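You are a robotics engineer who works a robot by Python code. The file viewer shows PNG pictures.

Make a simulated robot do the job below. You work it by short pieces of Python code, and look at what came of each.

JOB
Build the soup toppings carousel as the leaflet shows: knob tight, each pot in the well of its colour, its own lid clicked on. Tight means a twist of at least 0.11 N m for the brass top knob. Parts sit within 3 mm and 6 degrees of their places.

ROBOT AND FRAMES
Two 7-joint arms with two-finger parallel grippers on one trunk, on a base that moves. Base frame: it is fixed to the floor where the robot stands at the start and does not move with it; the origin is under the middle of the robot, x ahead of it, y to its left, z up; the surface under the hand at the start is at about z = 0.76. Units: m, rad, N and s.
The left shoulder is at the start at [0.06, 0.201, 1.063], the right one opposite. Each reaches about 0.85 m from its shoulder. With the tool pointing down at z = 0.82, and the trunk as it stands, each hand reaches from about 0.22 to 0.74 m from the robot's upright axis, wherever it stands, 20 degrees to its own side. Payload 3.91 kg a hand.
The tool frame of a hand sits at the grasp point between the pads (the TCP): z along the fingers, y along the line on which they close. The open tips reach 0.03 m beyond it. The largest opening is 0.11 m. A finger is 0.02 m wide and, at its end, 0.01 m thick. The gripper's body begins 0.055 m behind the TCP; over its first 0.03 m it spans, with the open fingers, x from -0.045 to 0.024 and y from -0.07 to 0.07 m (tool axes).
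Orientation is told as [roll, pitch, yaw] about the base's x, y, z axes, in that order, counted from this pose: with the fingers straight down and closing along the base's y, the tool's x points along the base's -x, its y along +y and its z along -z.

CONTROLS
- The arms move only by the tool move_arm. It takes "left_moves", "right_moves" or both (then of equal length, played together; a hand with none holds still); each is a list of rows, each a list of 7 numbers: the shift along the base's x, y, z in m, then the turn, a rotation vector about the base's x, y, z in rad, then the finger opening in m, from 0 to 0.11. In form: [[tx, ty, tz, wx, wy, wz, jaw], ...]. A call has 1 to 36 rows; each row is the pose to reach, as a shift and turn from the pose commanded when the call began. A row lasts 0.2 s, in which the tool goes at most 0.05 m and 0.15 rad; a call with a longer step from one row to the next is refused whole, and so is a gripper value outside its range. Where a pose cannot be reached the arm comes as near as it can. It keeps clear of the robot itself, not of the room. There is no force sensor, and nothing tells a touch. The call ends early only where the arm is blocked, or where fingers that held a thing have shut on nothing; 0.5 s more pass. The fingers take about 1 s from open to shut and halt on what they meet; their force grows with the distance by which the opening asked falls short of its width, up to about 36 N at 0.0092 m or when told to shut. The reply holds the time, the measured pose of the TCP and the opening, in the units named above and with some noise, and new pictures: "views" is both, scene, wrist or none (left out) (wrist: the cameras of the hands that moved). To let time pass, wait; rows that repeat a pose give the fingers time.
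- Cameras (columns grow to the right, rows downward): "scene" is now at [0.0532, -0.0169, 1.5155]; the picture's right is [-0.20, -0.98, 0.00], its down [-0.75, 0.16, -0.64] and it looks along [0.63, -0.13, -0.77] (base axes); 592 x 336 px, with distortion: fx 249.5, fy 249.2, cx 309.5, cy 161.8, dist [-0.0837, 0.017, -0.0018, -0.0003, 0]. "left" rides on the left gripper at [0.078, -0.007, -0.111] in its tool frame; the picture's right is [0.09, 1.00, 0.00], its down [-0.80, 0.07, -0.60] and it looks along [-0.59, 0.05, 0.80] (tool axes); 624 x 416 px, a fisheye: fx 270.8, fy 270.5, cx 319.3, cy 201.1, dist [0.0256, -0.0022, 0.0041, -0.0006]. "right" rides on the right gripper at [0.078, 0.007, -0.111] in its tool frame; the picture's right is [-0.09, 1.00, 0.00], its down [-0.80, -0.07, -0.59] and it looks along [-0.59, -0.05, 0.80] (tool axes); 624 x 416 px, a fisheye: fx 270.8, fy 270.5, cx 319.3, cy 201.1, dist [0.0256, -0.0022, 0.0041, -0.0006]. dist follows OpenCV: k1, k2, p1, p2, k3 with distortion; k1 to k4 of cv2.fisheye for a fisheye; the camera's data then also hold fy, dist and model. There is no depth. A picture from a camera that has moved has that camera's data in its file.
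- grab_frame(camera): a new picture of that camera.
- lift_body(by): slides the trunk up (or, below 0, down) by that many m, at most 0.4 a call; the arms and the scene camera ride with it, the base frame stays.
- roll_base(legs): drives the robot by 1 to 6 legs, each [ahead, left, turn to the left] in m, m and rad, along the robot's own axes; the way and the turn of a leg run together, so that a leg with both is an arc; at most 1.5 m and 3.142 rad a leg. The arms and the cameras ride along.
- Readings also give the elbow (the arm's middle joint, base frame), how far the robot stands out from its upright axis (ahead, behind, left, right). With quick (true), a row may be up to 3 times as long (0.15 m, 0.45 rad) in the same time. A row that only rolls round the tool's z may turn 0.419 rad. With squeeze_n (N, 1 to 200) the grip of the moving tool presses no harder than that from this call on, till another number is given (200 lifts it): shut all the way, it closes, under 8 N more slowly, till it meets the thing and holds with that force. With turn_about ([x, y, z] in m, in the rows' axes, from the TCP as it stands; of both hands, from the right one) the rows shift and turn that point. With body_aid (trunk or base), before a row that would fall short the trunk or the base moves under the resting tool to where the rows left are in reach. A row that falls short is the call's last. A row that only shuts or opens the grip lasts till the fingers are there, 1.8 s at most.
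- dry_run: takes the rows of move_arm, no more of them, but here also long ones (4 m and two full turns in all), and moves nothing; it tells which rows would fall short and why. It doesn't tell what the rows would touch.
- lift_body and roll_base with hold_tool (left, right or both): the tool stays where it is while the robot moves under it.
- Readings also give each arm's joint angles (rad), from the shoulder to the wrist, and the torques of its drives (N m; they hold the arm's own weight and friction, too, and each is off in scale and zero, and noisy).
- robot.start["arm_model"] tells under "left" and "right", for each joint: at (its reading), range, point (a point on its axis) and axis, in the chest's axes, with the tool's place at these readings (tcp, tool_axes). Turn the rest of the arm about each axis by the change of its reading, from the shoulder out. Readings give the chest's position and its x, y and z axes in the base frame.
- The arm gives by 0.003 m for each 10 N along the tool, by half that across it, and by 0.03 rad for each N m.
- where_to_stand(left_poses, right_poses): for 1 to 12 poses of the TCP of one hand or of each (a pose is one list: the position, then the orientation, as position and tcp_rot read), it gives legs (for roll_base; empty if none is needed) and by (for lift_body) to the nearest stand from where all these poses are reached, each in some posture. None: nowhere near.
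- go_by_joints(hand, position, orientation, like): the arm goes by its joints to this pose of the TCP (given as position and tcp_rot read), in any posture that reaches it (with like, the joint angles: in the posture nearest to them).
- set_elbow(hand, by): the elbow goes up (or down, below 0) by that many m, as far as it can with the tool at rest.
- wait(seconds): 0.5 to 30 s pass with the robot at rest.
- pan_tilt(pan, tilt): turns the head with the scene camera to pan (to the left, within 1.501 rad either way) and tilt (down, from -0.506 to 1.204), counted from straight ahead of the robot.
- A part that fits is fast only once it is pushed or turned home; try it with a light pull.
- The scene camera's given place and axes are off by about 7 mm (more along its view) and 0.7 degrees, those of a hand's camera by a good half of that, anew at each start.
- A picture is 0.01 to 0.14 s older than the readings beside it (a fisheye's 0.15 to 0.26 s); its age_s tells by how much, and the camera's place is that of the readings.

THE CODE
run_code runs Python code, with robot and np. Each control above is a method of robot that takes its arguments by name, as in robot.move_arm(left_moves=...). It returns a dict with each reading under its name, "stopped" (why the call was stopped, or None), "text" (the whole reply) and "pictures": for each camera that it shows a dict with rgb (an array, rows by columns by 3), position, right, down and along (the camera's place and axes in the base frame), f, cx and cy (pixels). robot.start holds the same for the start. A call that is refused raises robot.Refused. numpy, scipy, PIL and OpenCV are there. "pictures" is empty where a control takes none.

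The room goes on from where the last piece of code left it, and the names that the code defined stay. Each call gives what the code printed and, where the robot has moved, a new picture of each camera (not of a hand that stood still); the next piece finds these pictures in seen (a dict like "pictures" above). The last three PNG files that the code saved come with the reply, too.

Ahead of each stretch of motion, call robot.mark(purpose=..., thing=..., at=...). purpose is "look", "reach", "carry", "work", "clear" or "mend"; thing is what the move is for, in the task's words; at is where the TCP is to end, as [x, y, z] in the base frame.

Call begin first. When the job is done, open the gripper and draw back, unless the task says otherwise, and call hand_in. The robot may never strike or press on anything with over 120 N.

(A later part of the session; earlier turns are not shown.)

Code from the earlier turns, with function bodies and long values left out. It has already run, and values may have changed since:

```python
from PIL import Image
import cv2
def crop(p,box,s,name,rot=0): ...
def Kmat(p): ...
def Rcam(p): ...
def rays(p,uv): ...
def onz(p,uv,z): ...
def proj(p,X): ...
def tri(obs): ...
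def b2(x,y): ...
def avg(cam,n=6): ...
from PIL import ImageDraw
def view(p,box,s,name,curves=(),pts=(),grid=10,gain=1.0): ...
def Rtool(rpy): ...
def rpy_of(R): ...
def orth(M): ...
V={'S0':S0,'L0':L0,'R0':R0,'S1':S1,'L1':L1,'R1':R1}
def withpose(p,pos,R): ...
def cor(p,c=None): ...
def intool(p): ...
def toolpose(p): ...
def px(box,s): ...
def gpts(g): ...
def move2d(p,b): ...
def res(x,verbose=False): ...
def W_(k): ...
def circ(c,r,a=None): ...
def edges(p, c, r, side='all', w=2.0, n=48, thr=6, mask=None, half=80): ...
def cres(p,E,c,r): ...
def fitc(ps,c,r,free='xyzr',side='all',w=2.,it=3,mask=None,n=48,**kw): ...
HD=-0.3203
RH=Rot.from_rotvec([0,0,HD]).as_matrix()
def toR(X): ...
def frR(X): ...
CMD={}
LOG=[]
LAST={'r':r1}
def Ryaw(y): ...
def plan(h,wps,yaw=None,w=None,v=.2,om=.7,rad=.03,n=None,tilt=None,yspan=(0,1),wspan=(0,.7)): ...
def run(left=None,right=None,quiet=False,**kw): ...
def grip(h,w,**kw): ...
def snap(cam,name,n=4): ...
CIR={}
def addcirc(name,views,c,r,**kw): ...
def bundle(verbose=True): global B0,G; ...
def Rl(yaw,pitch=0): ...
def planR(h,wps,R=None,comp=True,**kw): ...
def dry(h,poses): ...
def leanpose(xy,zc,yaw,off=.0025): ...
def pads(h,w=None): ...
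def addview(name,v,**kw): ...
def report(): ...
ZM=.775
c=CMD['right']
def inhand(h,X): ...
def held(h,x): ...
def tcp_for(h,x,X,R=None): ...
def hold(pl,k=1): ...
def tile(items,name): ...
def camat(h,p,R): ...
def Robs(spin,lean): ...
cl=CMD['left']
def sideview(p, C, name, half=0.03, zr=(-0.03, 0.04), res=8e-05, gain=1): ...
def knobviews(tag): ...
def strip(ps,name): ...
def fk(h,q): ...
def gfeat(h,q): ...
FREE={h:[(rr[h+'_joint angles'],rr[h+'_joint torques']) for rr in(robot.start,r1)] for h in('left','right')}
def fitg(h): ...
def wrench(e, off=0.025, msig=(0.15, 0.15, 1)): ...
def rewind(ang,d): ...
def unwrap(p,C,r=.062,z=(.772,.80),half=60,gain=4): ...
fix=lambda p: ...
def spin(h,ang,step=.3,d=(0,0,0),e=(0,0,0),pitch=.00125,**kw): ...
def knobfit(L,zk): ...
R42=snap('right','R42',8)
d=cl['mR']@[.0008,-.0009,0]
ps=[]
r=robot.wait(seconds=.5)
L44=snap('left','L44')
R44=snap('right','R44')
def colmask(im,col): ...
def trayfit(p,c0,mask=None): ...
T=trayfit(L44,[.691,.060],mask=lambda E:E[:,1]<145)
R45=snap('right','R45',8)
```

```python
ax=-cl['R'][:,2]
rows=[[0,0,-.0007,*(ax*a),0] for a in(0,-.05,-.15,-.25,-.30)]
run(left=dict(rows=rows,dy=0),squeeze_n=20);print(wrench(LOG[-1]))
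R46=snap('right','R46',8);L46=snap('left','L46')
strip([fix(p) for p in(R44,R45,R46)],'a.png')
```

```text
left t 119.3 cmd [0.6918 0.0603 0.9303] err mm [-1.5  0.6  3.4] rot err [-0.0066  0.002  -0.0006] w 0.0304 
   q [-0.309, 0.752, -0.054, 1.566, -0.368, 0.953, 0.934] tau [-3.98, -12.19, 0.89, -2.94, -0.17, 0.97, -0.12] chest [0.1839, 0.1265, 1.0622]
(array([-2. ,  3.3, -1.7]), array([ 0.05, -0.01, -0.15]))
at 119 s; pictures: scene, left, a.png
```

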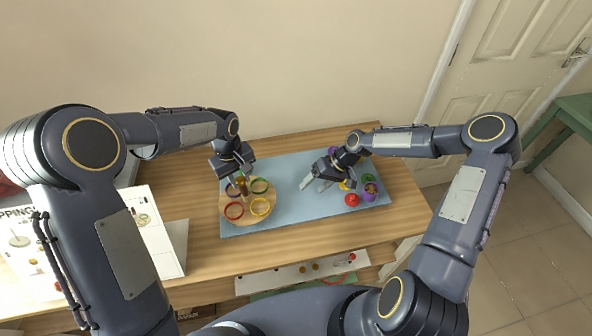

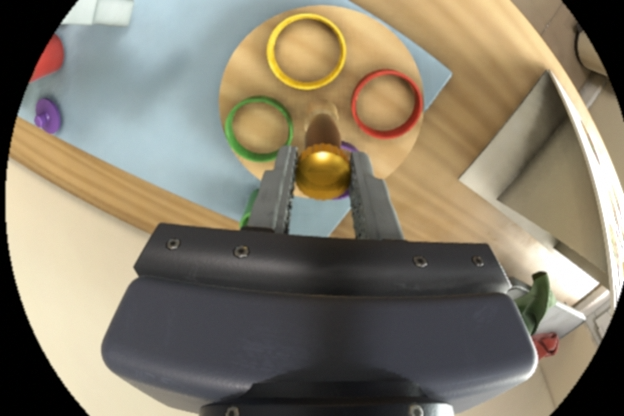

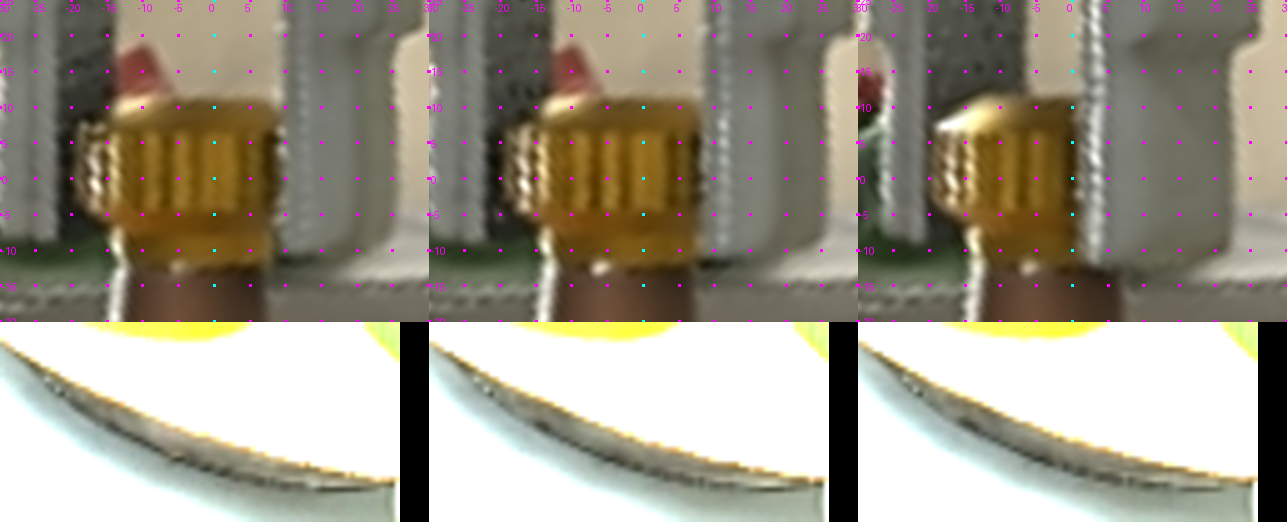

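```python
FREE['left']+=[(e['q'],e['tau']) for e in LOG if e['h']=='left' and e['t']>64 and e['w']>.04];fitg('left')
POT={n:CIR[k]['x'][:3].copy() for n,k in dict(green='gin',purple='pin',red='rin',yellow='yin').items()}
for v in POT.values(): v[2]=.822
robot.mark(purpose="clear",thing="brass top knob",at=(cl['mp']+[0,0,.04]).tolist())
grip('left',.05,quiet=True)
robot.mark(purpose="reach",thing="green pot",at=[*POT['green'][:2],.835])
pl=hold(planR('left',[cl['mp']+[0,0,.05],[*POT['green'][:2],.955],[*POT['green'][:2],.868]],Rl(np.radians(115)),w=.074,n=18,rad=.04,yspan=(.12,.93)))
pr=hold(planR('right',[c['mp']+RH@[-.01,-.08,.07],[*POT['purple'][:2],.90],[*POT['purple'][:2],.868]],Rl(np.radians(-55)),w=.074,n=18,rad=.04,yspan=(0,.93)))
print(robot.dry_run(left_moves=pl['rows'],right_moves=pr['rows'])['text'])
run(left=pl,right=pr)
L47=snap('left','L47');R47=snap('right','R47')
def potfit(p,x0,free='xyz',w=4):
    x=fitc([p],x0,.0235,free='xy',w=w,n=72);x=fitc([p],x[:3],.0235,free=free,w=1.5,n=72);print('pot',x,fitc.q);return x[:3]
a=potfit(L47,POT['green']);b=potfit(R47,POT['purple'])
view(L47,(240,70,410,220),5,'a.png',curves=[circ(a,.0235),circ(a,.027),circ(a-[0,0,.047],.0265)])
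view(R47,(240,70,410,220),5,'b.png',curves=[circ(b,.0235),circ(b,.027),circ(b-[0,0,.047],.0265)])
```

```text
left [ 1.0096  2.0152  0.341   1.7472  0.0349  0.0018  0.0761 -0.0586  0.3201  0.0682  0.0434  0.0309] [0.2143 0.3125 0.1349 0.2669 0.0398 0.0595 0.0342]
every row is in reach
left t 124.3 cmd [0.8336 0.0208 0.8657] err mm [-1.7  1.5  0.9] rot err [-0.0016  0.0036 -0.0001] w 0.0733 
   q [-0.286, 1.243, -0.346, 0.817, -0.016, 1.161, 2.178] tau [-7.11, -18.73, 0.08, -5.42, 0.06, -0.02, 0.05] chest [0.1839, 0.1267, 1.0627]
right t 124.3 cmd [ 0.5128 -0.3123  0.8679] err mm [-0.7  0.4  1.4] rot err [ 0.0056 -0.0023 -0.001 ] w 0.0743 
   q [0.318, 0.6, 0.082, 1.796, -0.583, 0.742, 1.141] tau [-4.68, -14.44, 1.73, -3.45, 0.03, -0.05, -0.01] chest [0.1839, 0.1267, 1.0627]
pot [0.8299 0.021  0.8235 0.0235] (72, 0.1)
pot [ 0.5108 -0.3118  0.8242  0.0235] (69, 0.12)
at 124 s; pictures: scene, right, left, a.png, b.png
```

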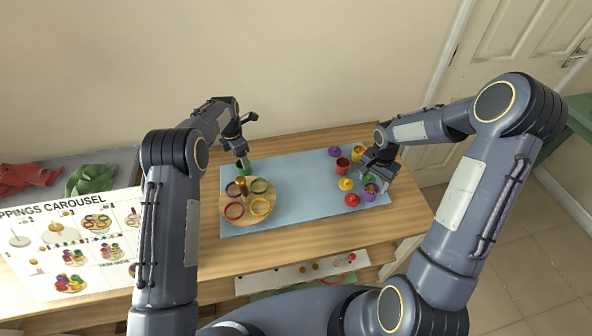

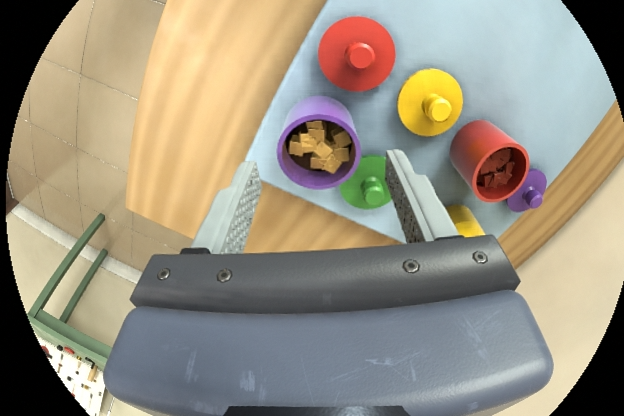

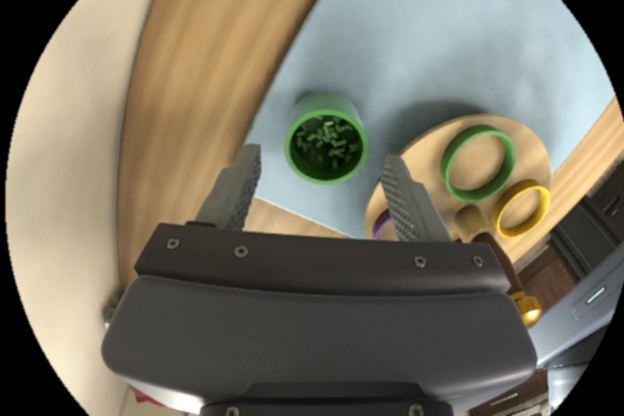

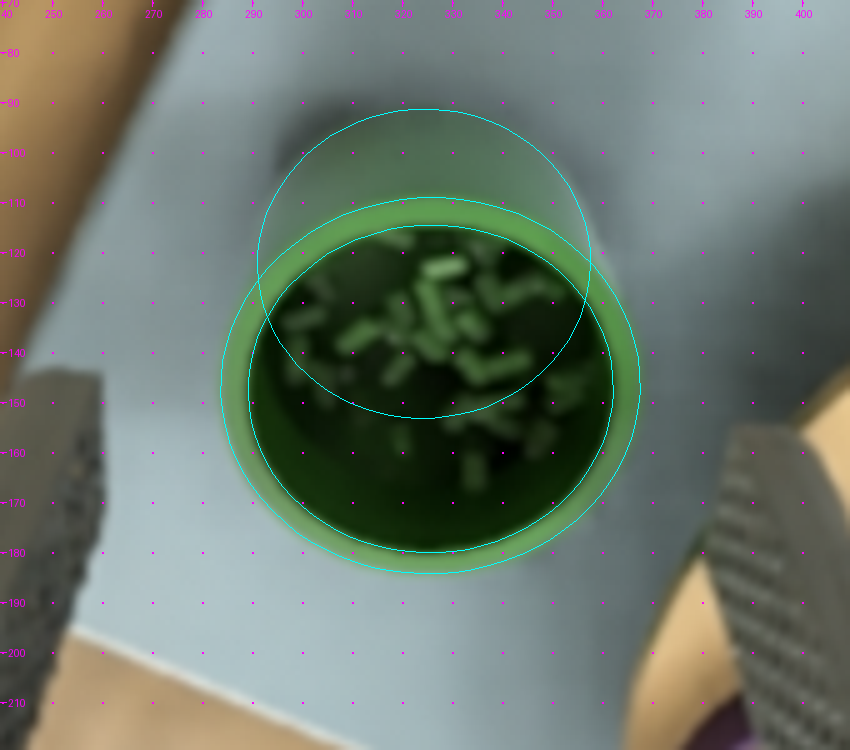

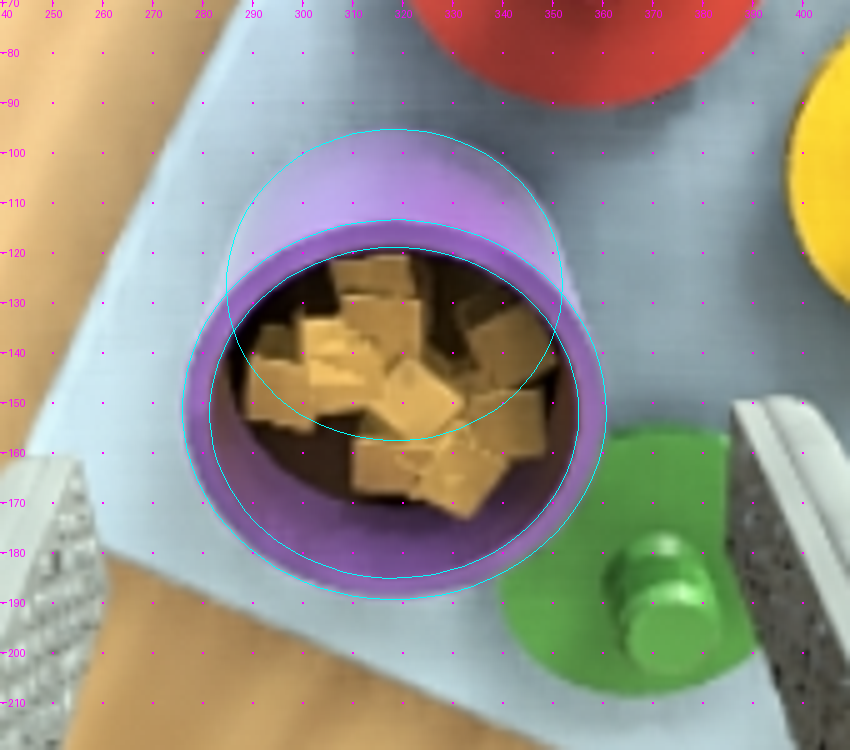

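```python
ZR=.8225;ZF=.8103;HP=.0475
def wellfit(p,x0,w=3,**kw):
    x=fitc([p],[*x0[:2],ZR],.0303,free='xy',w=w,n=72,**kw);print('well',x,fitc.q);return x[:3]
TC=np.array([.6908,.0607,ZR])
def wellpos(deg): return TC+.057*np.array([np.cos(HD+np.radians(deg)),np.sin(HD+np.radians(deg)),0])
WL={n:wellpos(a) for n,a in dict(green=-48,purple=42,red=132,yellow=-138).items()}
print(WL['green']);wellfit(L47,WL['green'],side='far',half=110)
a=potfit(L47,[*a[:2],.823],free='xy')
run(left=planR('left',[[*a[:2],.8368]],n=4,w=.068))
run(left=dict(rows=[[0,0,0,0,0,0,0]],dy=0),squeeze_n=16)
z0=cl['mp'][2];print(wrench(LOG[-1]))
HPot=inhand('left',[*cl['mp'][:2],.823])
robot.mark(purpose="carry",thing="green pot",at=[*WL['green'][:2],.872])
pT=np.array([*WL['green'][:2],z0+ZR-ZM+.012]);m=cl['mp']
run(left=hold(planR('left',[[*m[:2],pT[2]+.012],pT+[0,0,.012],pT],v=.1,rad=.025)))
L48=snap('left','L48')
a=potfit(L48,held('left',HPot),free='xy');potfit(L48,a)
w_=wellfit(L48,WL['green'],side='near',half=80)
view(L48,(240,70,410,230),6,'a.png',curves=[circ(a,.0235),circ(a-[0,0,HP],.0265),circ([*a[:2],ZR],.0303),circ([*a[:2],ZR],.0283)])
```

```text
[0.7137 0.0085 0.8225]
well [0.7135 0.0085 0.8225 0.0303] (31, 0.37)
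pot [0.8298 0.0212 0.823  0.0235] (72, 0.1)
left t 125.6 cmd [0.8315 0.0197 0.8359] err mm [-1.8  0.2  1.8] rot err [-0.0045 -0.0017  0.0014] w 0.0682 
   q [-0.276, 1.285, -0.346, 0.827, -0.012, 1.101, 2.18] tau [-6.52, -18.35, 0.06, -5.18, 0.09, -0.06, -0.01] chest [0.1834, 0.127, 1.0632]
left t 127.1 cmd [0.8315 0.0197 0.8359] err mm [-1.   1.2  1.6] rot err [-0.0003  0.003   0.0012] w 0.053 
   q [-0.276, 1.288, -0.346, 0.819, -0.012, 1.112, 2.18] tau [-6.62, -19.03, 0.01, -5.35, 0.1, -0.03, 0.02] chest [0.1834, 0.127, 1.0632]
(array([0.2, 0.1, 0. ]), array([-0.05,  0.  , -0.01]))
left t 130.1 cmd [0.7147 0.0073 0.8954] err mm [-2.3  0.3  3.1] rot err [0.     0.0041 0.0011] w 0.053 
   q [-0.517, 0.974, -0.347, 1.368, -0.058, 0.935, 2.346] tau [-5.83, -14.92, 0.27, -5.36, 0.11, 0.13, 0.07] chest [0.1831, 0.127, 1.0631]
pot [0.7121 0.0083 0.884  0.0235] (71, 0.1)
pot [0.7122 0.0082 0.8842 0.0235] (71, 0.1)
well [0.7117 0.0087 0.8225 0.0303] (34, 0.41)
at 130 s; pictures: scene, left, a.png
```

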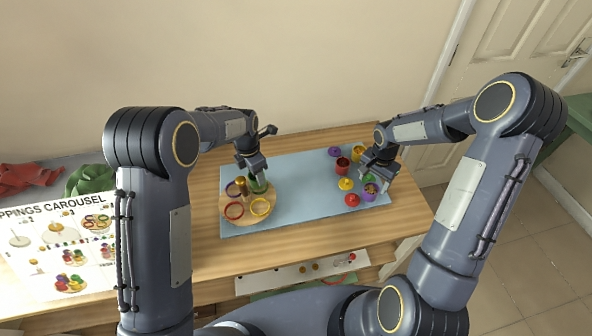

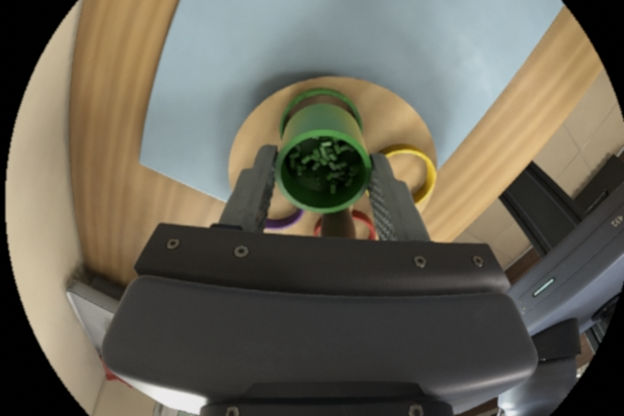

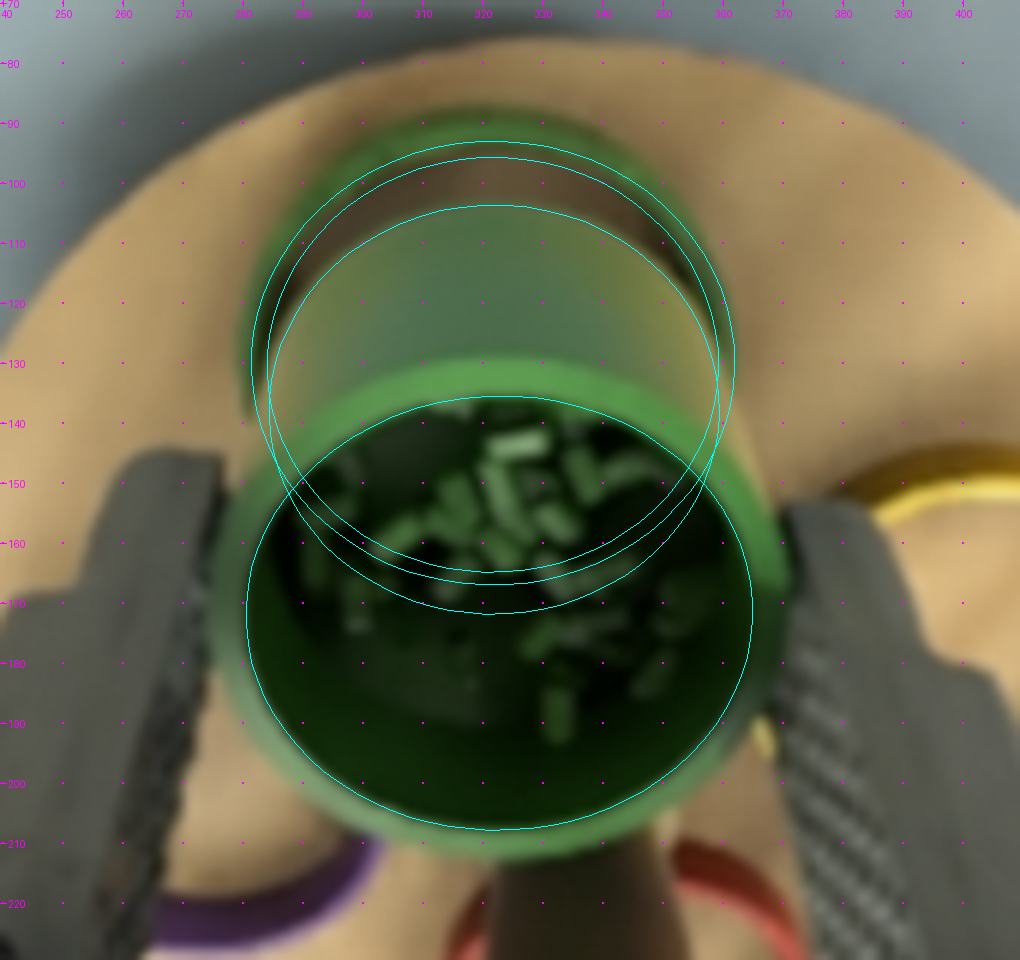

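```python
def topview(p,C,name,half=.04,res=.0001,rs=(),gain=1):
    a=np.arange(-half,half,res);A,B=np.meshgrid(a,-a)
    uv=proj(p,(np.array(C)+A[...,None]*[1,0,0]+B[...,None]*[0,1,0]).reshape(-1,3)).reshape(*A.shape,2).astype(np.float32)
    im=Image.fromarray(np.clip(cv2.remap(np.asarray(p['rgb'],np.float32),uv[...,0],uv[...,1],cv2.INTER_CUBIC)*gain,0,255).astype(np.uint8));d=ImageDraw.Draw(im);m=half/res
    for r in rs: d.ellipse([m-r/res,m-r/res,m+r/res,m+r/res],outline=(0,255,255))
    im.save(name)
Rq=W_('R16');T=trayfit(Rq,[.6946,.0582])
zr=T[2]+.012;x=fitc([Rq],onz(Rq,(301,92),zr),.029,free='xyr',side='far',half=100,w=2,n=96);print(x,fitc.q)
topview(Rq,x[:3],'a.png',rs=(.027,.029,.031))
print(fitc([L48],[*a[:2],ZF],.0312,free='xyr',side='near',half=70,w=2.5,n=72),fitc.q)
print(fitc([L48],[*a[:2],ZF],.0312,free='xy',side='near',half=70,w=2.5,n=72),fitc.q)
print(fitc([L48],[*a[:2],ZR],.029,free='xy',side='near',half=60,w=2.5,n=72),fitc.q)
T=trayfit(L48,TC,mask=lambda E:E[:,1]<150);print(np.linalg.norm(T[:2]-a[:2]))
```

```text
tray [0.6945 0.0581 0.8092 0.095 ] (68, 0.11)
[0.667  0.1092 0.8212 0.0288] (48, 0.1)
[0.7131 0.0074 0.8103 0.031 ] (36, 0.1)
[0.7131 0.0077 0.8103 0.0312] (36, 0.15)
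[0.7125 0.0077 0.8225 0.029 ] (34, 0.43)
tray [0.6901 0.0596 0.8104 0.095 ] (36, 0.17)
0.05584719216809888
at 130 s; pictures: a.png
```

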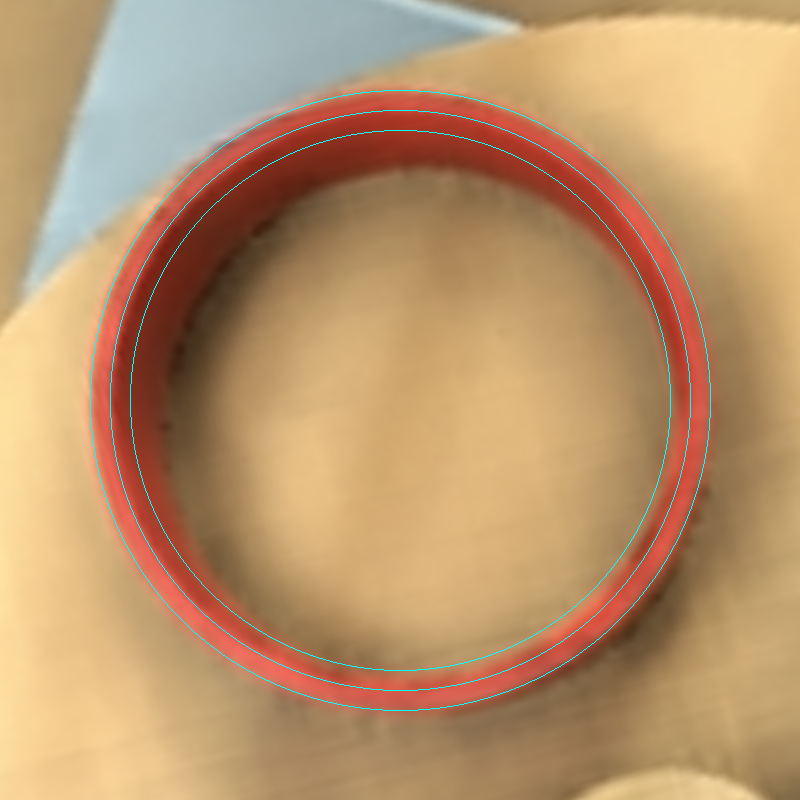

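```python
def lower(h,d,zs,**kw):
    run(**{h:dict(rows=[[d[0],d[1],z,0,0,0,CMD[h]['w']] for z in zs],dy=0)},quiet=True,**kw); f=wrench(LOG[-1],off=.05)[0];print(h,'z',CMD[h]['mp'][2].round(4),'cmd',CMD[h]['p'][2].round(4),'force',f);return f
f=lower('left',(.0008,-.0007),(-.003,-.008,-.013,-.017,-.020))
if f[2]>-4:
    f=lower('left',-f[:2]*.0002,(-.004,-.007))
L49=snap('left','L49');a=potfit(L49,held('left',HPot),free='xy');T=trayfit(L49,TC,mask=lambda E:E[:,1]<150)
view(L49,(240,70,410,250),5,'a.png',curves=[circ(a,.0235),circ([*a[:2],ZF],.031)])
```

```text
left z 0.8767 cmd 0.8754 force [ 0.3 -0.3  0.3]
left z 0.8749 cmd 0.8684 force [ 1.2 -0.2 -5.9]
pot [0.7137 0.0074 0.8605 0.0235] (70, 0.1)
tray [0.6909 0.0596 0.8113 0.095 ] (31, 0.29)
at 132 s; pictures: scene, left, a.png
```

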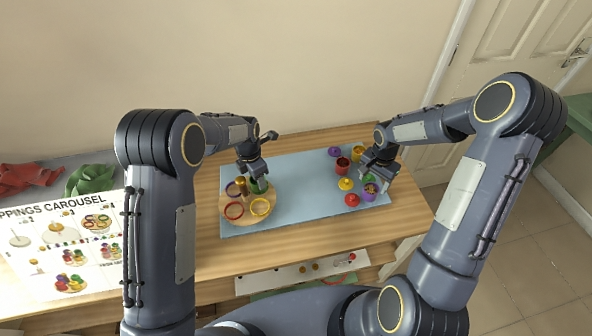

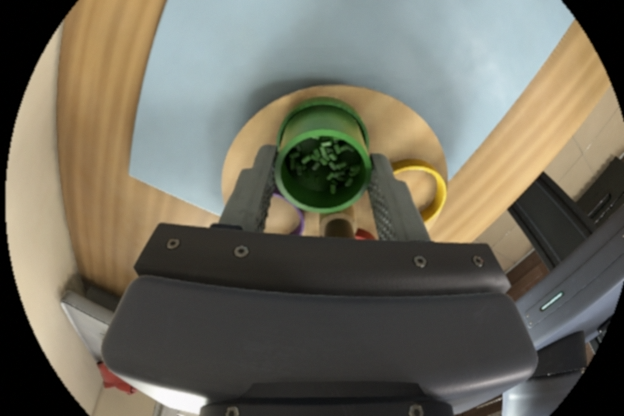

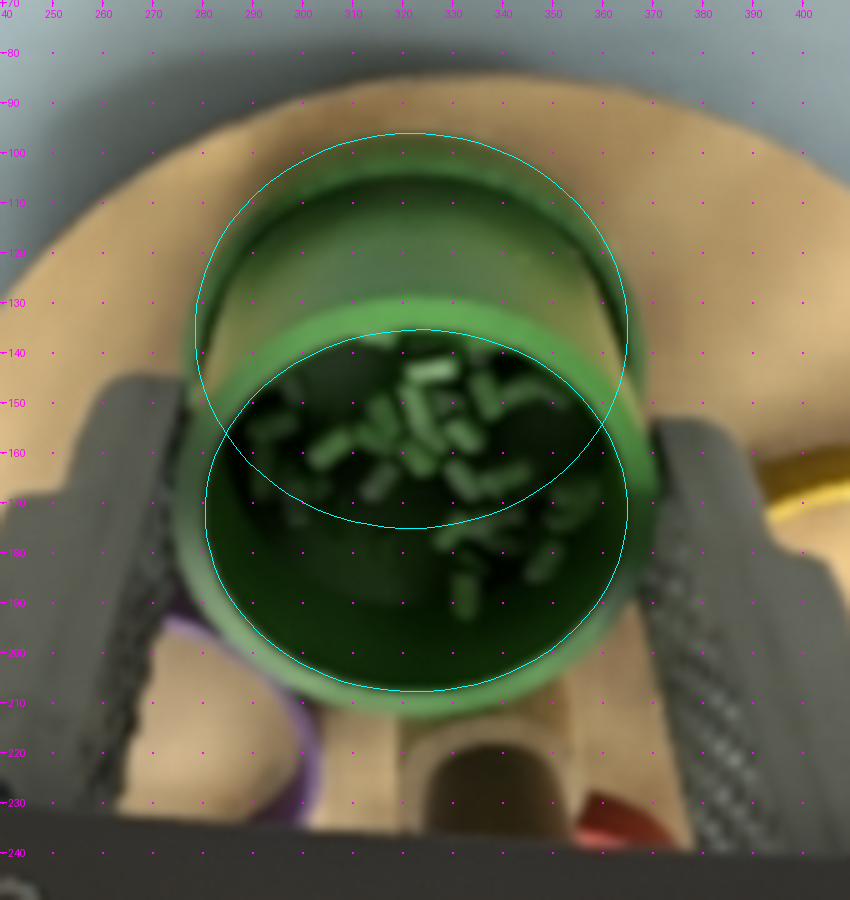

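```python
robot.mark(purpose="clear",thing="green pot",at=frR([.60,.30,1.02]).tolist())
run(left=dict(rows=[[0,0,.002,0,0,0,.068]]*2,dy=0),quiet=True)
L50=snap('left','L50');potfit(L50,a);print(LAST['r']['left_width'])
pl=planR('left',[cl['mp']+[0,0,.105],frR([.60,.30,1.02])],Rl(-.3),n=24,rad=.035,yspan=(.27,1))
A=np.array([[0]*7]+pl['rows']);print(np.linalg.norm(np.diff(A[:,3:6],axis=0),axis=1).max())
print(robot.dry_run(left_moves=pl['rows'])['text'])
run(left=pl)
L51=snap('left','L51');R51=snap('right','R51');c['mp'],c['mR']=toolpose(V['R51'])
b=potfit(R51,[*b[:2],.823],free='xy')
robot.mark(purpose="reach",thing="purple pot",at=[*b[:2],.8368])
run(right=planR('right',[[*b[:2],.8368]],n=4,w=.068))
run(right=dict(rows=[[0,0,0,0,0,0,0]],dy=0),squeeze_n=16);print(wrench(LOG[-1]))
view(L51,(70,0,270,200),4,'a.png',curves=[circ([*a[:2],.8585],.0235)])
```

```text
pot [0.7139 0.0088 0.8602 0.0235] (72, 0.1)
0.0683
0.14365682688626924
every row is in reach
left t 138.5 cmd [0.8507 0.222  1.0178] err mm [-2.3  0.1  2.4] rot err [ 0.0045  0.0043 -0.0018] w 0.0683 
   q [0.11, 0.773, 0.094, 0.979, -0.426, 1.395, -0.267] tau [-5.78, -15.87, 1.54, -5.24, 0.02, 0.12, 0.06] chest [0.1845, 0.1271, 1.0635]
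pot [ 0.5106 -0.313   0.823   0.0235] (70, 0.19)
right t 139.5 cmd [ 0.5114 -0.3134  0.8357] err mm [-1.6 -0.3 -0.1] rot err [ 0.0052  0.0008 -0.0012] w 0.0692 
   q [0.321, 0.675, 0.049, 1.792, -0.611, 0.667, 1.161] tau [-4.59, -14.79, 1.49, -2.84, -0.05, -0.13, 0.02] chest [0.1846, 0.127, 1.0635]
right t 141.1 cmd [ 0.5114 -0.3134  0.8357] err mm [-0.3  0.4  2.6] rot err [ 0.0054  0.0042 -0.0009] w 0.053 
   q [0.321, 0.675, 0.049, 1.789, -0.607, 0.672, 1.159] tau [-4.9, -14.1, 1.09, -2.72, -0.12, -0.4, 0.04] chest [0.1844, 0.1271, 1.0636]
(array([ 1. , -0.8, -3. ]), array([-0.13, -0.04, -0.04]))
at 141 s; pictures: scene, right, left, a.png
```

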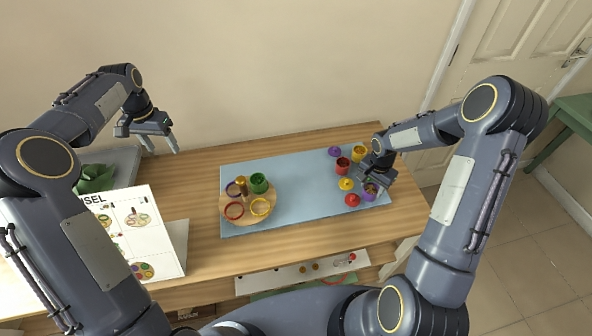

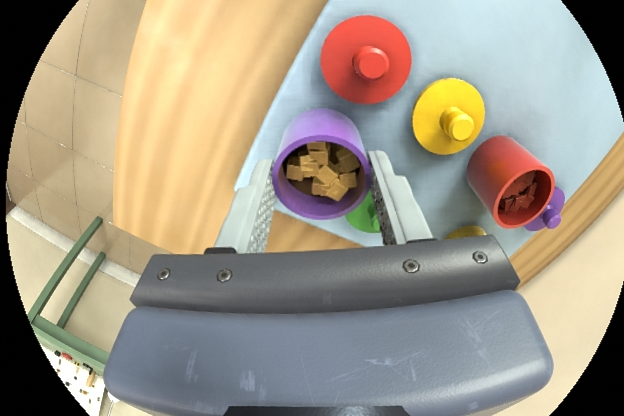

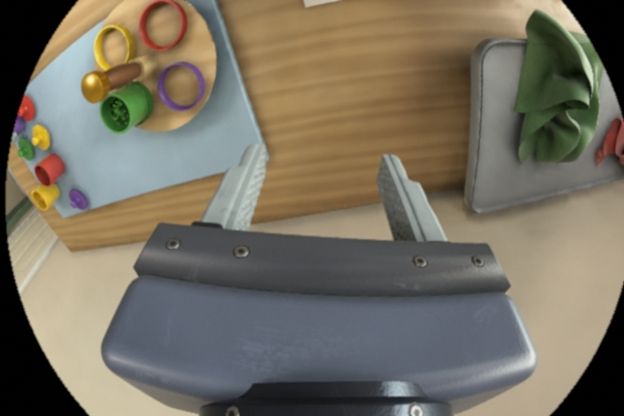

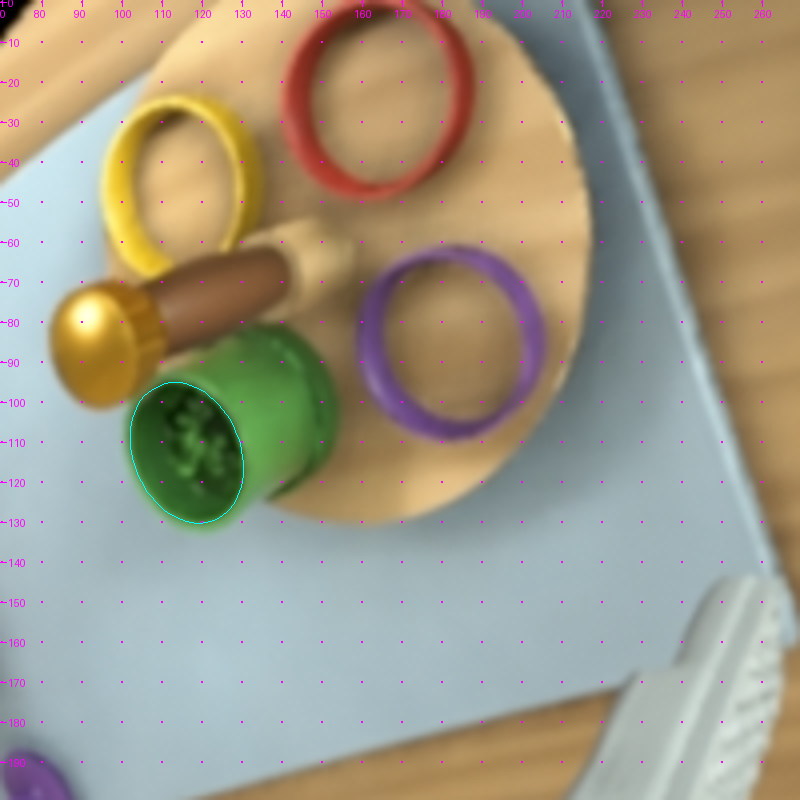

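```python
def wellfit(p,x0,w=3,half=70):
    x=fitc([p],[*x0[:2],ZF],.031,free='xy',w=w,n=72,side='near',half=half);print('well',x,fitc.q);return x[:3]
ZF=.8108
print(WL['purple'],fitc([L51],WL['purple'],.031,free='xy',side='far',half=100,w=3),fitc([L51],[*WL['purple'][:2],ZF],.031,free='xy',side='near',w=3))
HPot=np.array([0,0,.8373-.823]);m=c['mp']
pT=np.array([*WL['purple'][:2],.8373+ZR-ZM+.012])
robot.mark(purpose="carry",thing="purple pot",at=[*pT[:2],.873])
pr=hold(planR('right',[[*m[:2],.92],[*(m[:2]*.45+pT[:2]*.55),1.005],[*pT[:2],1.005],pT],Rl(np.radians(-118)),v=.17,rad=.035,yspan=(.1,.75)))
pl=planR('left',[frR([.59,.375,1.04])],Rl(-.6),n=6)
print(len(pr['rows']),robot.dry_run(right_moves=pr['rows'],left_moves=pl['rows']+[pl['rows'][-1]]*(len(pr['rows'])-6))['text'])
run(right=pr,left=pl)
def overwell(n,tag):
    global a,w_
    R=snap('right','R'+tag)
    a=potfit(R,held('right',HPot),free='xy');potfit(R,a);w_=wellfit(R,WL[n],w=4);T=trayfit(R,TC,mask=lambda E:E[:,1]<145)
    print('offset',(w_-a)[:2]*1e3,'radius',np.linalg.norm(w_[:2]-T[:2]))
    view(R,(240,70,410,230),6,'a.png',curves=[circ(a,.0235),circ(a-[0,0,HP],.0265),circ([*w_[:2],ZF],.031)])
overwell('purple','52')
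```

```text
[0.743  0.0836 0.8225] [0.7435 0.0839 0.8225 0.031 ] [0.7439 0.0831 0.8108 0.031 ]
22 every row is in reach
left t 146.5 cmd [0.8648 0.2975 1.0376] err mm [0.6 1.7 1.2] rot err [ 0.0008  0.0025 -0.0018] w 0.0683 
   q [0.25, 0.75, 0.14, 0.878, -0.443, 1.473, -0.717] tau [-5.95, -16.09, 1.94, -5.55, 0.08, 0.17, -0.01] chest [0.1842, 0.1299, 1.0623]
right t 146.5 cmd [0.7433 0.0831 0.8942] err mm [-0.9  2.7  2.8] rot err [ 0.0016 -0.0031  0.0007] w 0.053 
   q [-0.588, 1.285, 0.023, 0.873, -0.333, 1.201, 2.812] tau [-5.95, -20.19, 0.84, -5.62, -0.01, -0.08, -0.01] chest [0.1842, 0.1299, 1.0623]
pot [0.7421 0.0853 0.8827 0.0235] (71, 0.37)
pot [0.7425 0.0857 0.8839 0.0235] (71, 0.1)
well [0.742  0.0815 0.8108 0.031 ] (34, 0.1)
tray [0.6891 0.0587 0.8084 0.095 ] (32, 0.19)
offset [-0.0799 -3.8336] radius 0.0575802227294122
at 146 s; pictures: scene, right, left, a.png
```

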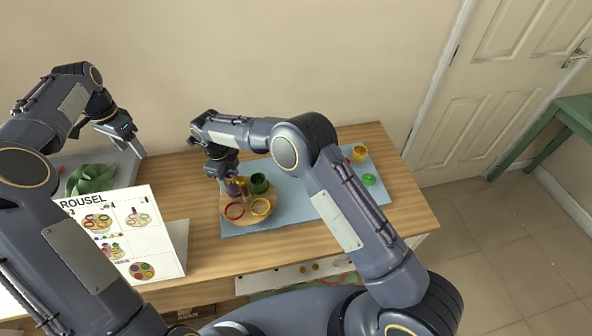

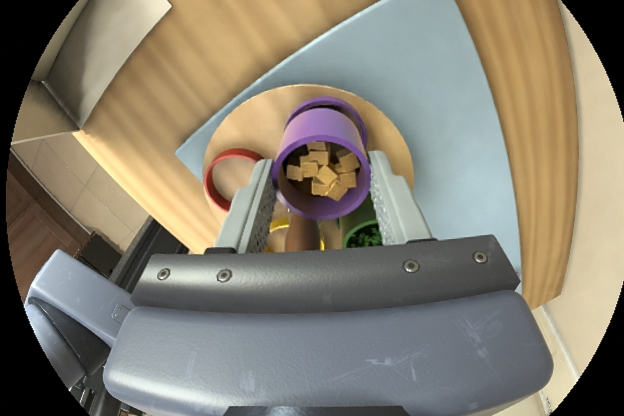

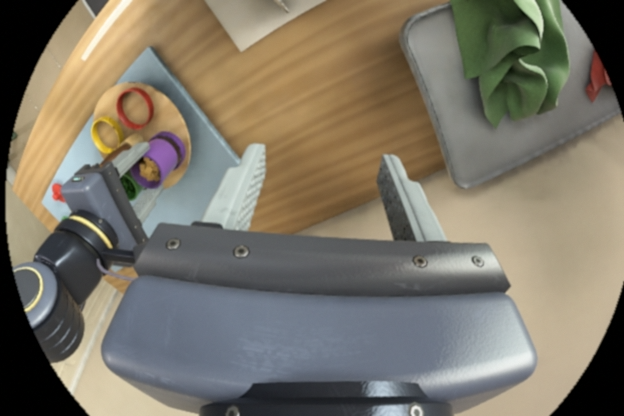

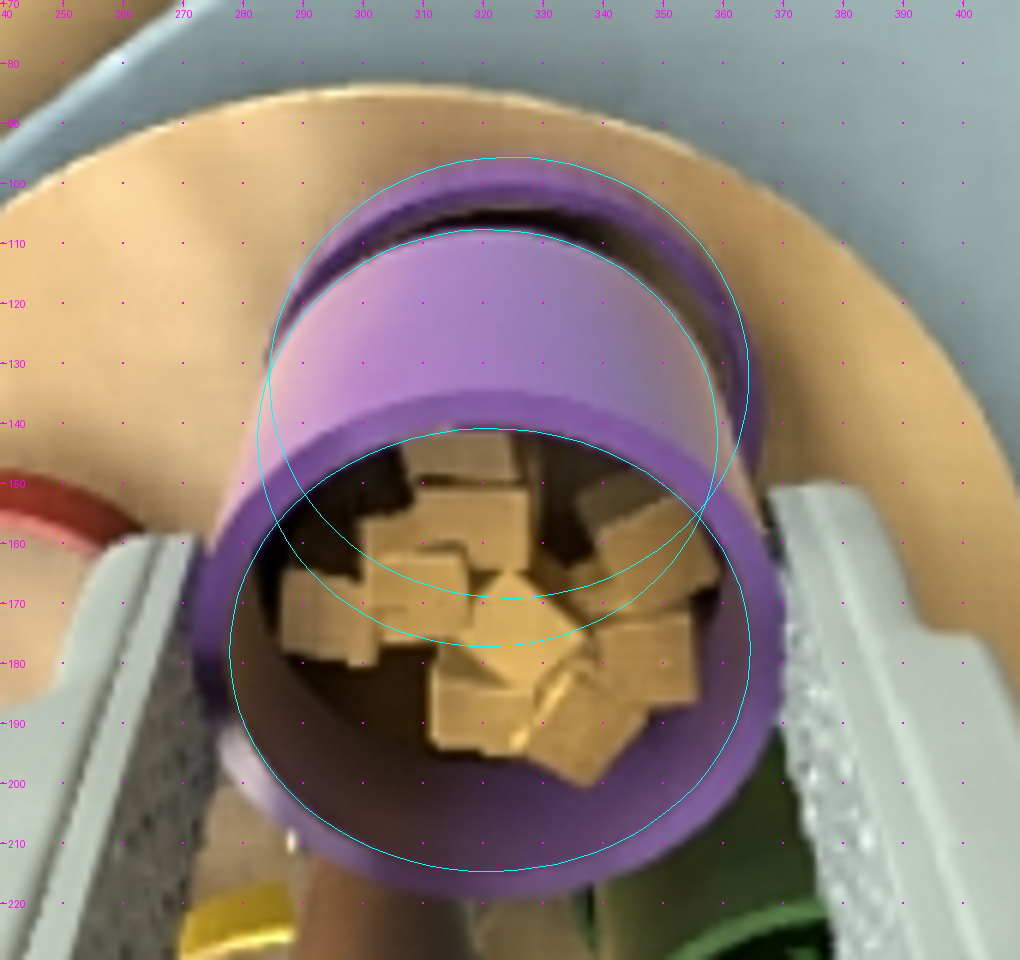

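```python
def seatpot(n,tag):
    d=(w_-a)[:2]; h0=a[2]-HP-ZR
    lower('right',d,(-(h0-.005)*.5,-(h0-.005),-(h0-.005)))
    overwell(n,tag); d=(w_-a)[:2]
    if np.linalg.norm(d)>.0022: print('still off'); return False
    f=lower('right',d*.7,(-.003,-.007,-.011))
    if f[2]<-4: print('contact'); return False
    f=lower('right',-f[:2]*.0002,(-.004,-.0065))
    print('pot top',held('right',HPot)); return True
ok=seatpot('purple','53')
R54=snap('right','R54');a=potfit(R54,held('right',HPot),free='xy');w_=wellfit(R54,w_)
view(R54,(240,70,410,250),5,'b.png',curves=[circ(a,.0235),circ([*a[:2],ZF],.031)])
```

```text
right z 0.888 cmd 0.8865 force [ 0.6 -0.3  0.1]
pot [0.742  0.0809 0.8737 0.0235] (71, 0.39)
pot [0.7424 0.0813 0.8749 0.0235] (71, 0.1)
well [0.7425 0.0819 0.8108 0.031 ] (32, 0.15)
tray [0.6893 0.0585 0.8055 0.095 ] (32, 0.18)
offset [0.4742 1.0105] radius 0.058094769694166735
right z 0.8774 cmd 0.8755 force [-0.4 -0.8  0.7]
right z 0.8725 cmd 0.869 force [ 0.1  0.3 -5. ]
pot top [0.7424 0.0822 0.8582]
pot [0.7419 0.0817 0.8582 0.0235] (70, 0.33)
well [0.7427 0.082  0.8108 0.031 ] (33, 0.11)
at 149 s; pictures: scene, right, a.png, b.png
```

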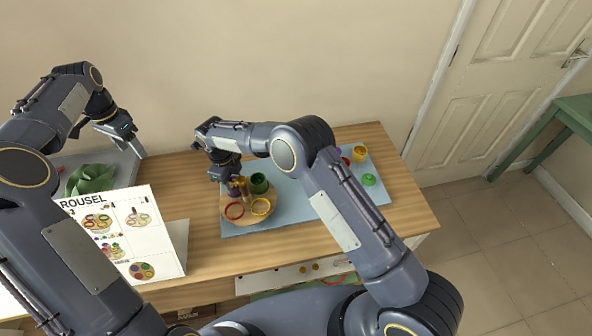

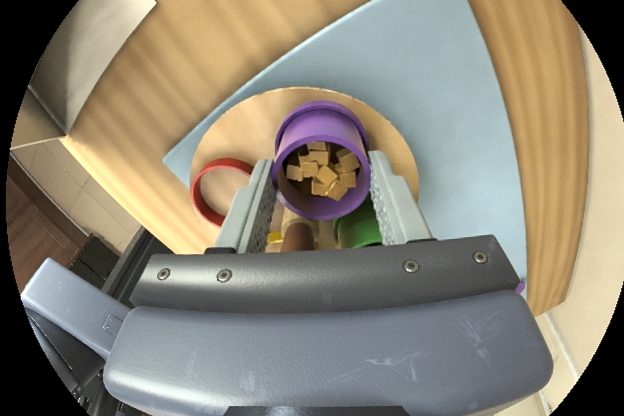

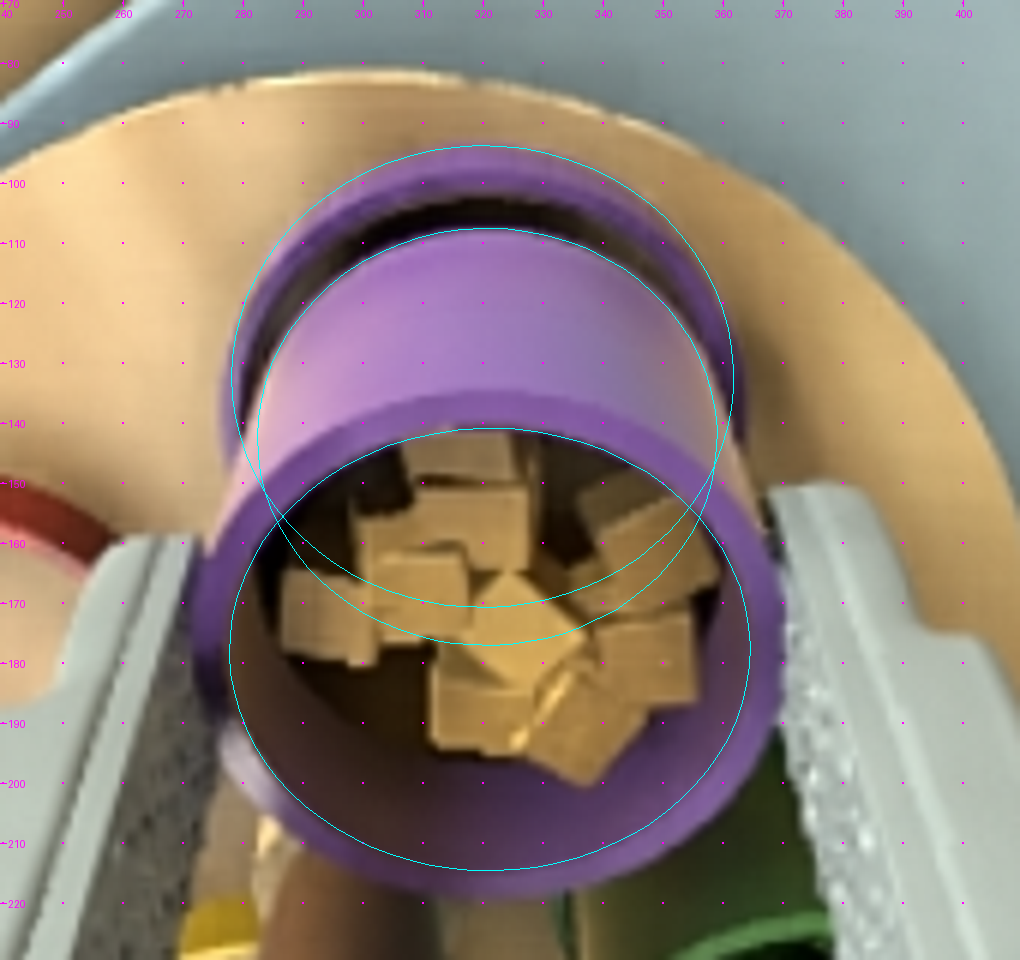

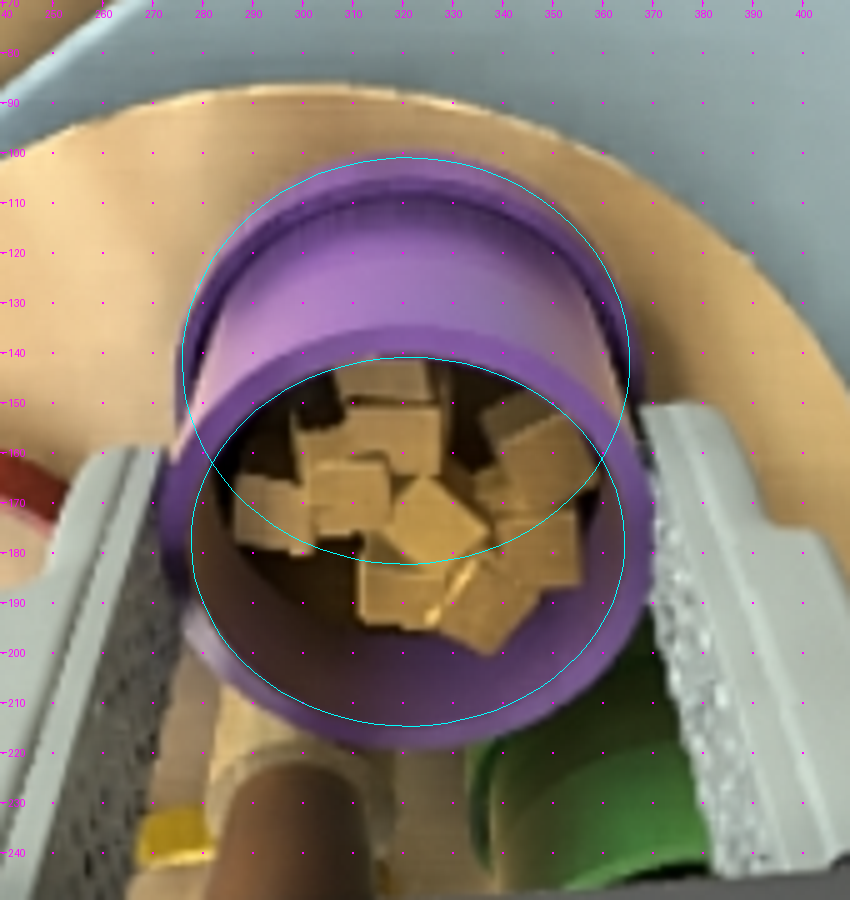

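```python
def leave_to(thing,nxt,xy,z,yaw,wopen,wnext,zat,ztop=.975,zmid=None):
    robot.mark(purpose="clear",thing=thing,at=[*c['mp'][:2],ztop])
    run(right=dict(rows=[[0,0,.0015,0,0,0,wopen]]*2,dy=0),quiet=True);print('open',LAST['r']['right_width'])
    robot.mark(purpose="reach",thing=nxt,at=[*xy[:2],zat])
    m=c['mp'];xy=np.array(xy[:2])
    pl=hold(planR('right',[[*m[:2],ztop],[*(m[:2]*.6+xy*.4),ztop],[*xy,z+.035],[*xy,z]],Rl(np.radians(yaw)),v=.22,om=.6,rad=.03,yspan=(.2,.95),w=wnext,wspan=(.4,.7)))
    t=robot.dry_run(right_moves=pl['rows'])['text']
    if 'every row' not in t: raise RuntimeError(t)
    run(right=pl)
def pickpot(n,tag):
    R=snap('right','R'+tag);b=potfit(R,[*POT[n][:2],.8235],free='xy',w=5);potfit(R,b)
    view(R,(240,70,410,220),4,'c.png',curves=[circ(b,.0235),circ(b-[0,0,HP],.0265)])
    assert fitc.q[1]<.3 and np.linalg.norm(b[:2]-POT[n][:2])<.006
    run(right=planR('right',[[*b[:2],.8368]],n=4,w=.068),quiet=True)
    run(right=dict(rows=[[0,0,0,0,0,0,0]],dy=0),squeeze_n=16);print(wrench(LOG[-1]))
    assert .05<LAST['r']['right_width']<.056
leave_to("purple pot","red pot",POT['red'],.868,-48,.068,.074,.837)
pickpot('red','55')
```

```text
open 0.0677
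right t 154.1 cmd [ 0.6529 -0.2952  0.867 ] err mm [ 1.3  1.5 -0.2] rot err [ 0.0072  0.0024 -0.0032] w 0.0748 
   q [0.185, 0.918, 0.175, 1.276, -0.579, 1.009, 1.089] tau [-6.24, -17.43, 1.98, -4.32, -0.01, -0.08, 0.0] chest [0.1852, 0.1276, 1.0628]
pot [ 0.6518 -0.2947  0.8235  0.0235] (72, 0.1)
pot [ 0.6518 -0.2948  0.8233  0.0235] (72, 0.1)
right t 157.0 cmd [ 0.6504 -0.2962  0.837 ] err mm [-1.1  0.5 -0. ] rot err [0.0016 0.0028 0.0029] w 0.0539 
   q [0.211, 0.96, 0.176, 1.297, -0.618, 0.948, 1.105] tau [-5.92, -16.76, 2.53, -3.36, 0.2, -0.17, -0.01] chest [0.1851, 0.1276, 1.0629]
(array([ 0.5,  0.6, -2.1]), array([ 0.03, -0.01, -0.  ]))
at 157 s; pictures: scene, right, c.png
```

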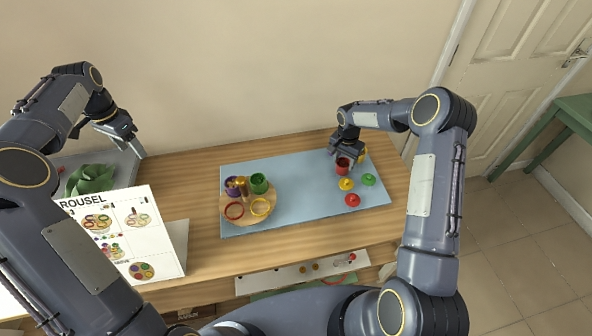

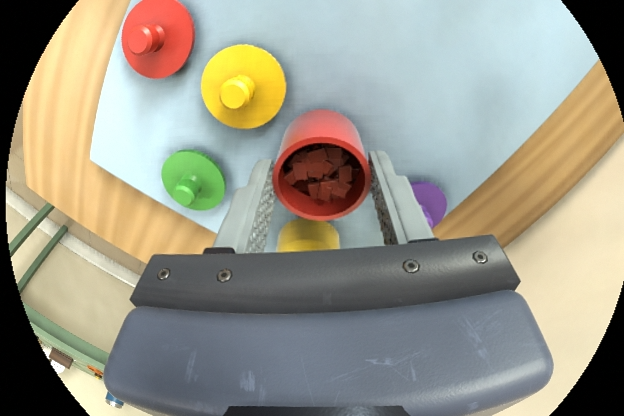

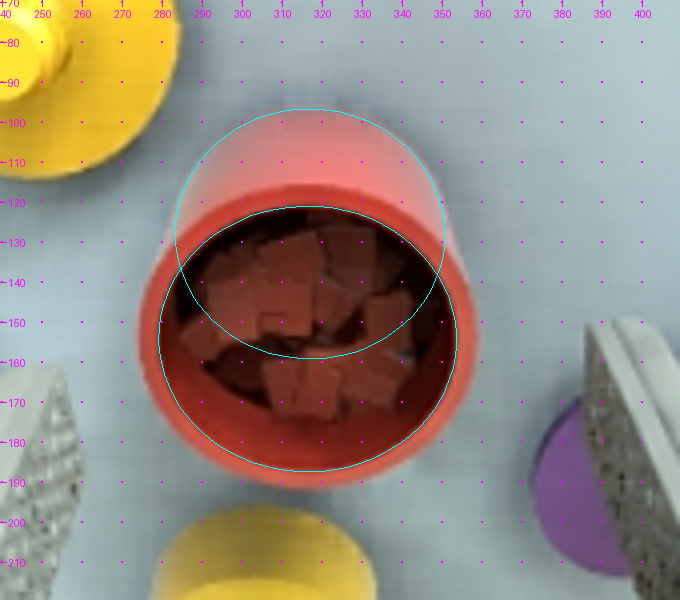

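```python
def carry(thing,xy,z,yaw,zat,ztop=1.005,bias=(0,0),v=.17):
    m=c['mp'];pT=np.array([*(np.array(xy[:2])+bias),z])
    robot.mark(purpose="carry",thing=thing,at=[*xy[:2],zat])
    pl=hold(planR('right',[[*m[:2],m[2]+.075],[*(m[:2]*.45+pT[:2]*.55),ztop],[*pT[:2],ztop],pT],Rl(np.radians(yaw)),v=v,om=.6,rad=.035,yspan=(.1,.8)))
    t=robot.dry_run(right_moves=pl['rows'])['text']
    if 'every row' not in t: raise RuntimeError(t)
    run(right=pl)
carry("red pot",WL['red'],.895,-48,.873,bias=(-.0005,-.0025))
overwell('red','56')
```

```text
right t 162.2 cmd [0.6686 0.1099 0.895 ] err mm [-0.2  3.4  3.1] rot err [0.0024 0.0007 0.0034] w 0.0538 
   q [-0.546, 1.14, 0.25, 1.246, -0.571, 1.079, 1.868] tau [-5.25, -18.6, 2.38, -4.42, 0.04, -0.08, -0.02] chest [0.1847, 0.1294, 1.0634]
pot [0.669  0.112  0.8838 0.0235] (72, 0.2)
pot [0.6689 0.1122 0.8842 0.0235] (72, 0.1)
well [0.6692 0.1114 0.8108 0.031 ] (32, 0.11)
tray [0.6923 0.0586 0.8085 0.095 ] (32, 0.15)
offset [ 0.1921 -0.6744] radius 0.057579568840871134
at 162 s; pictures: scene, right, a.png
```

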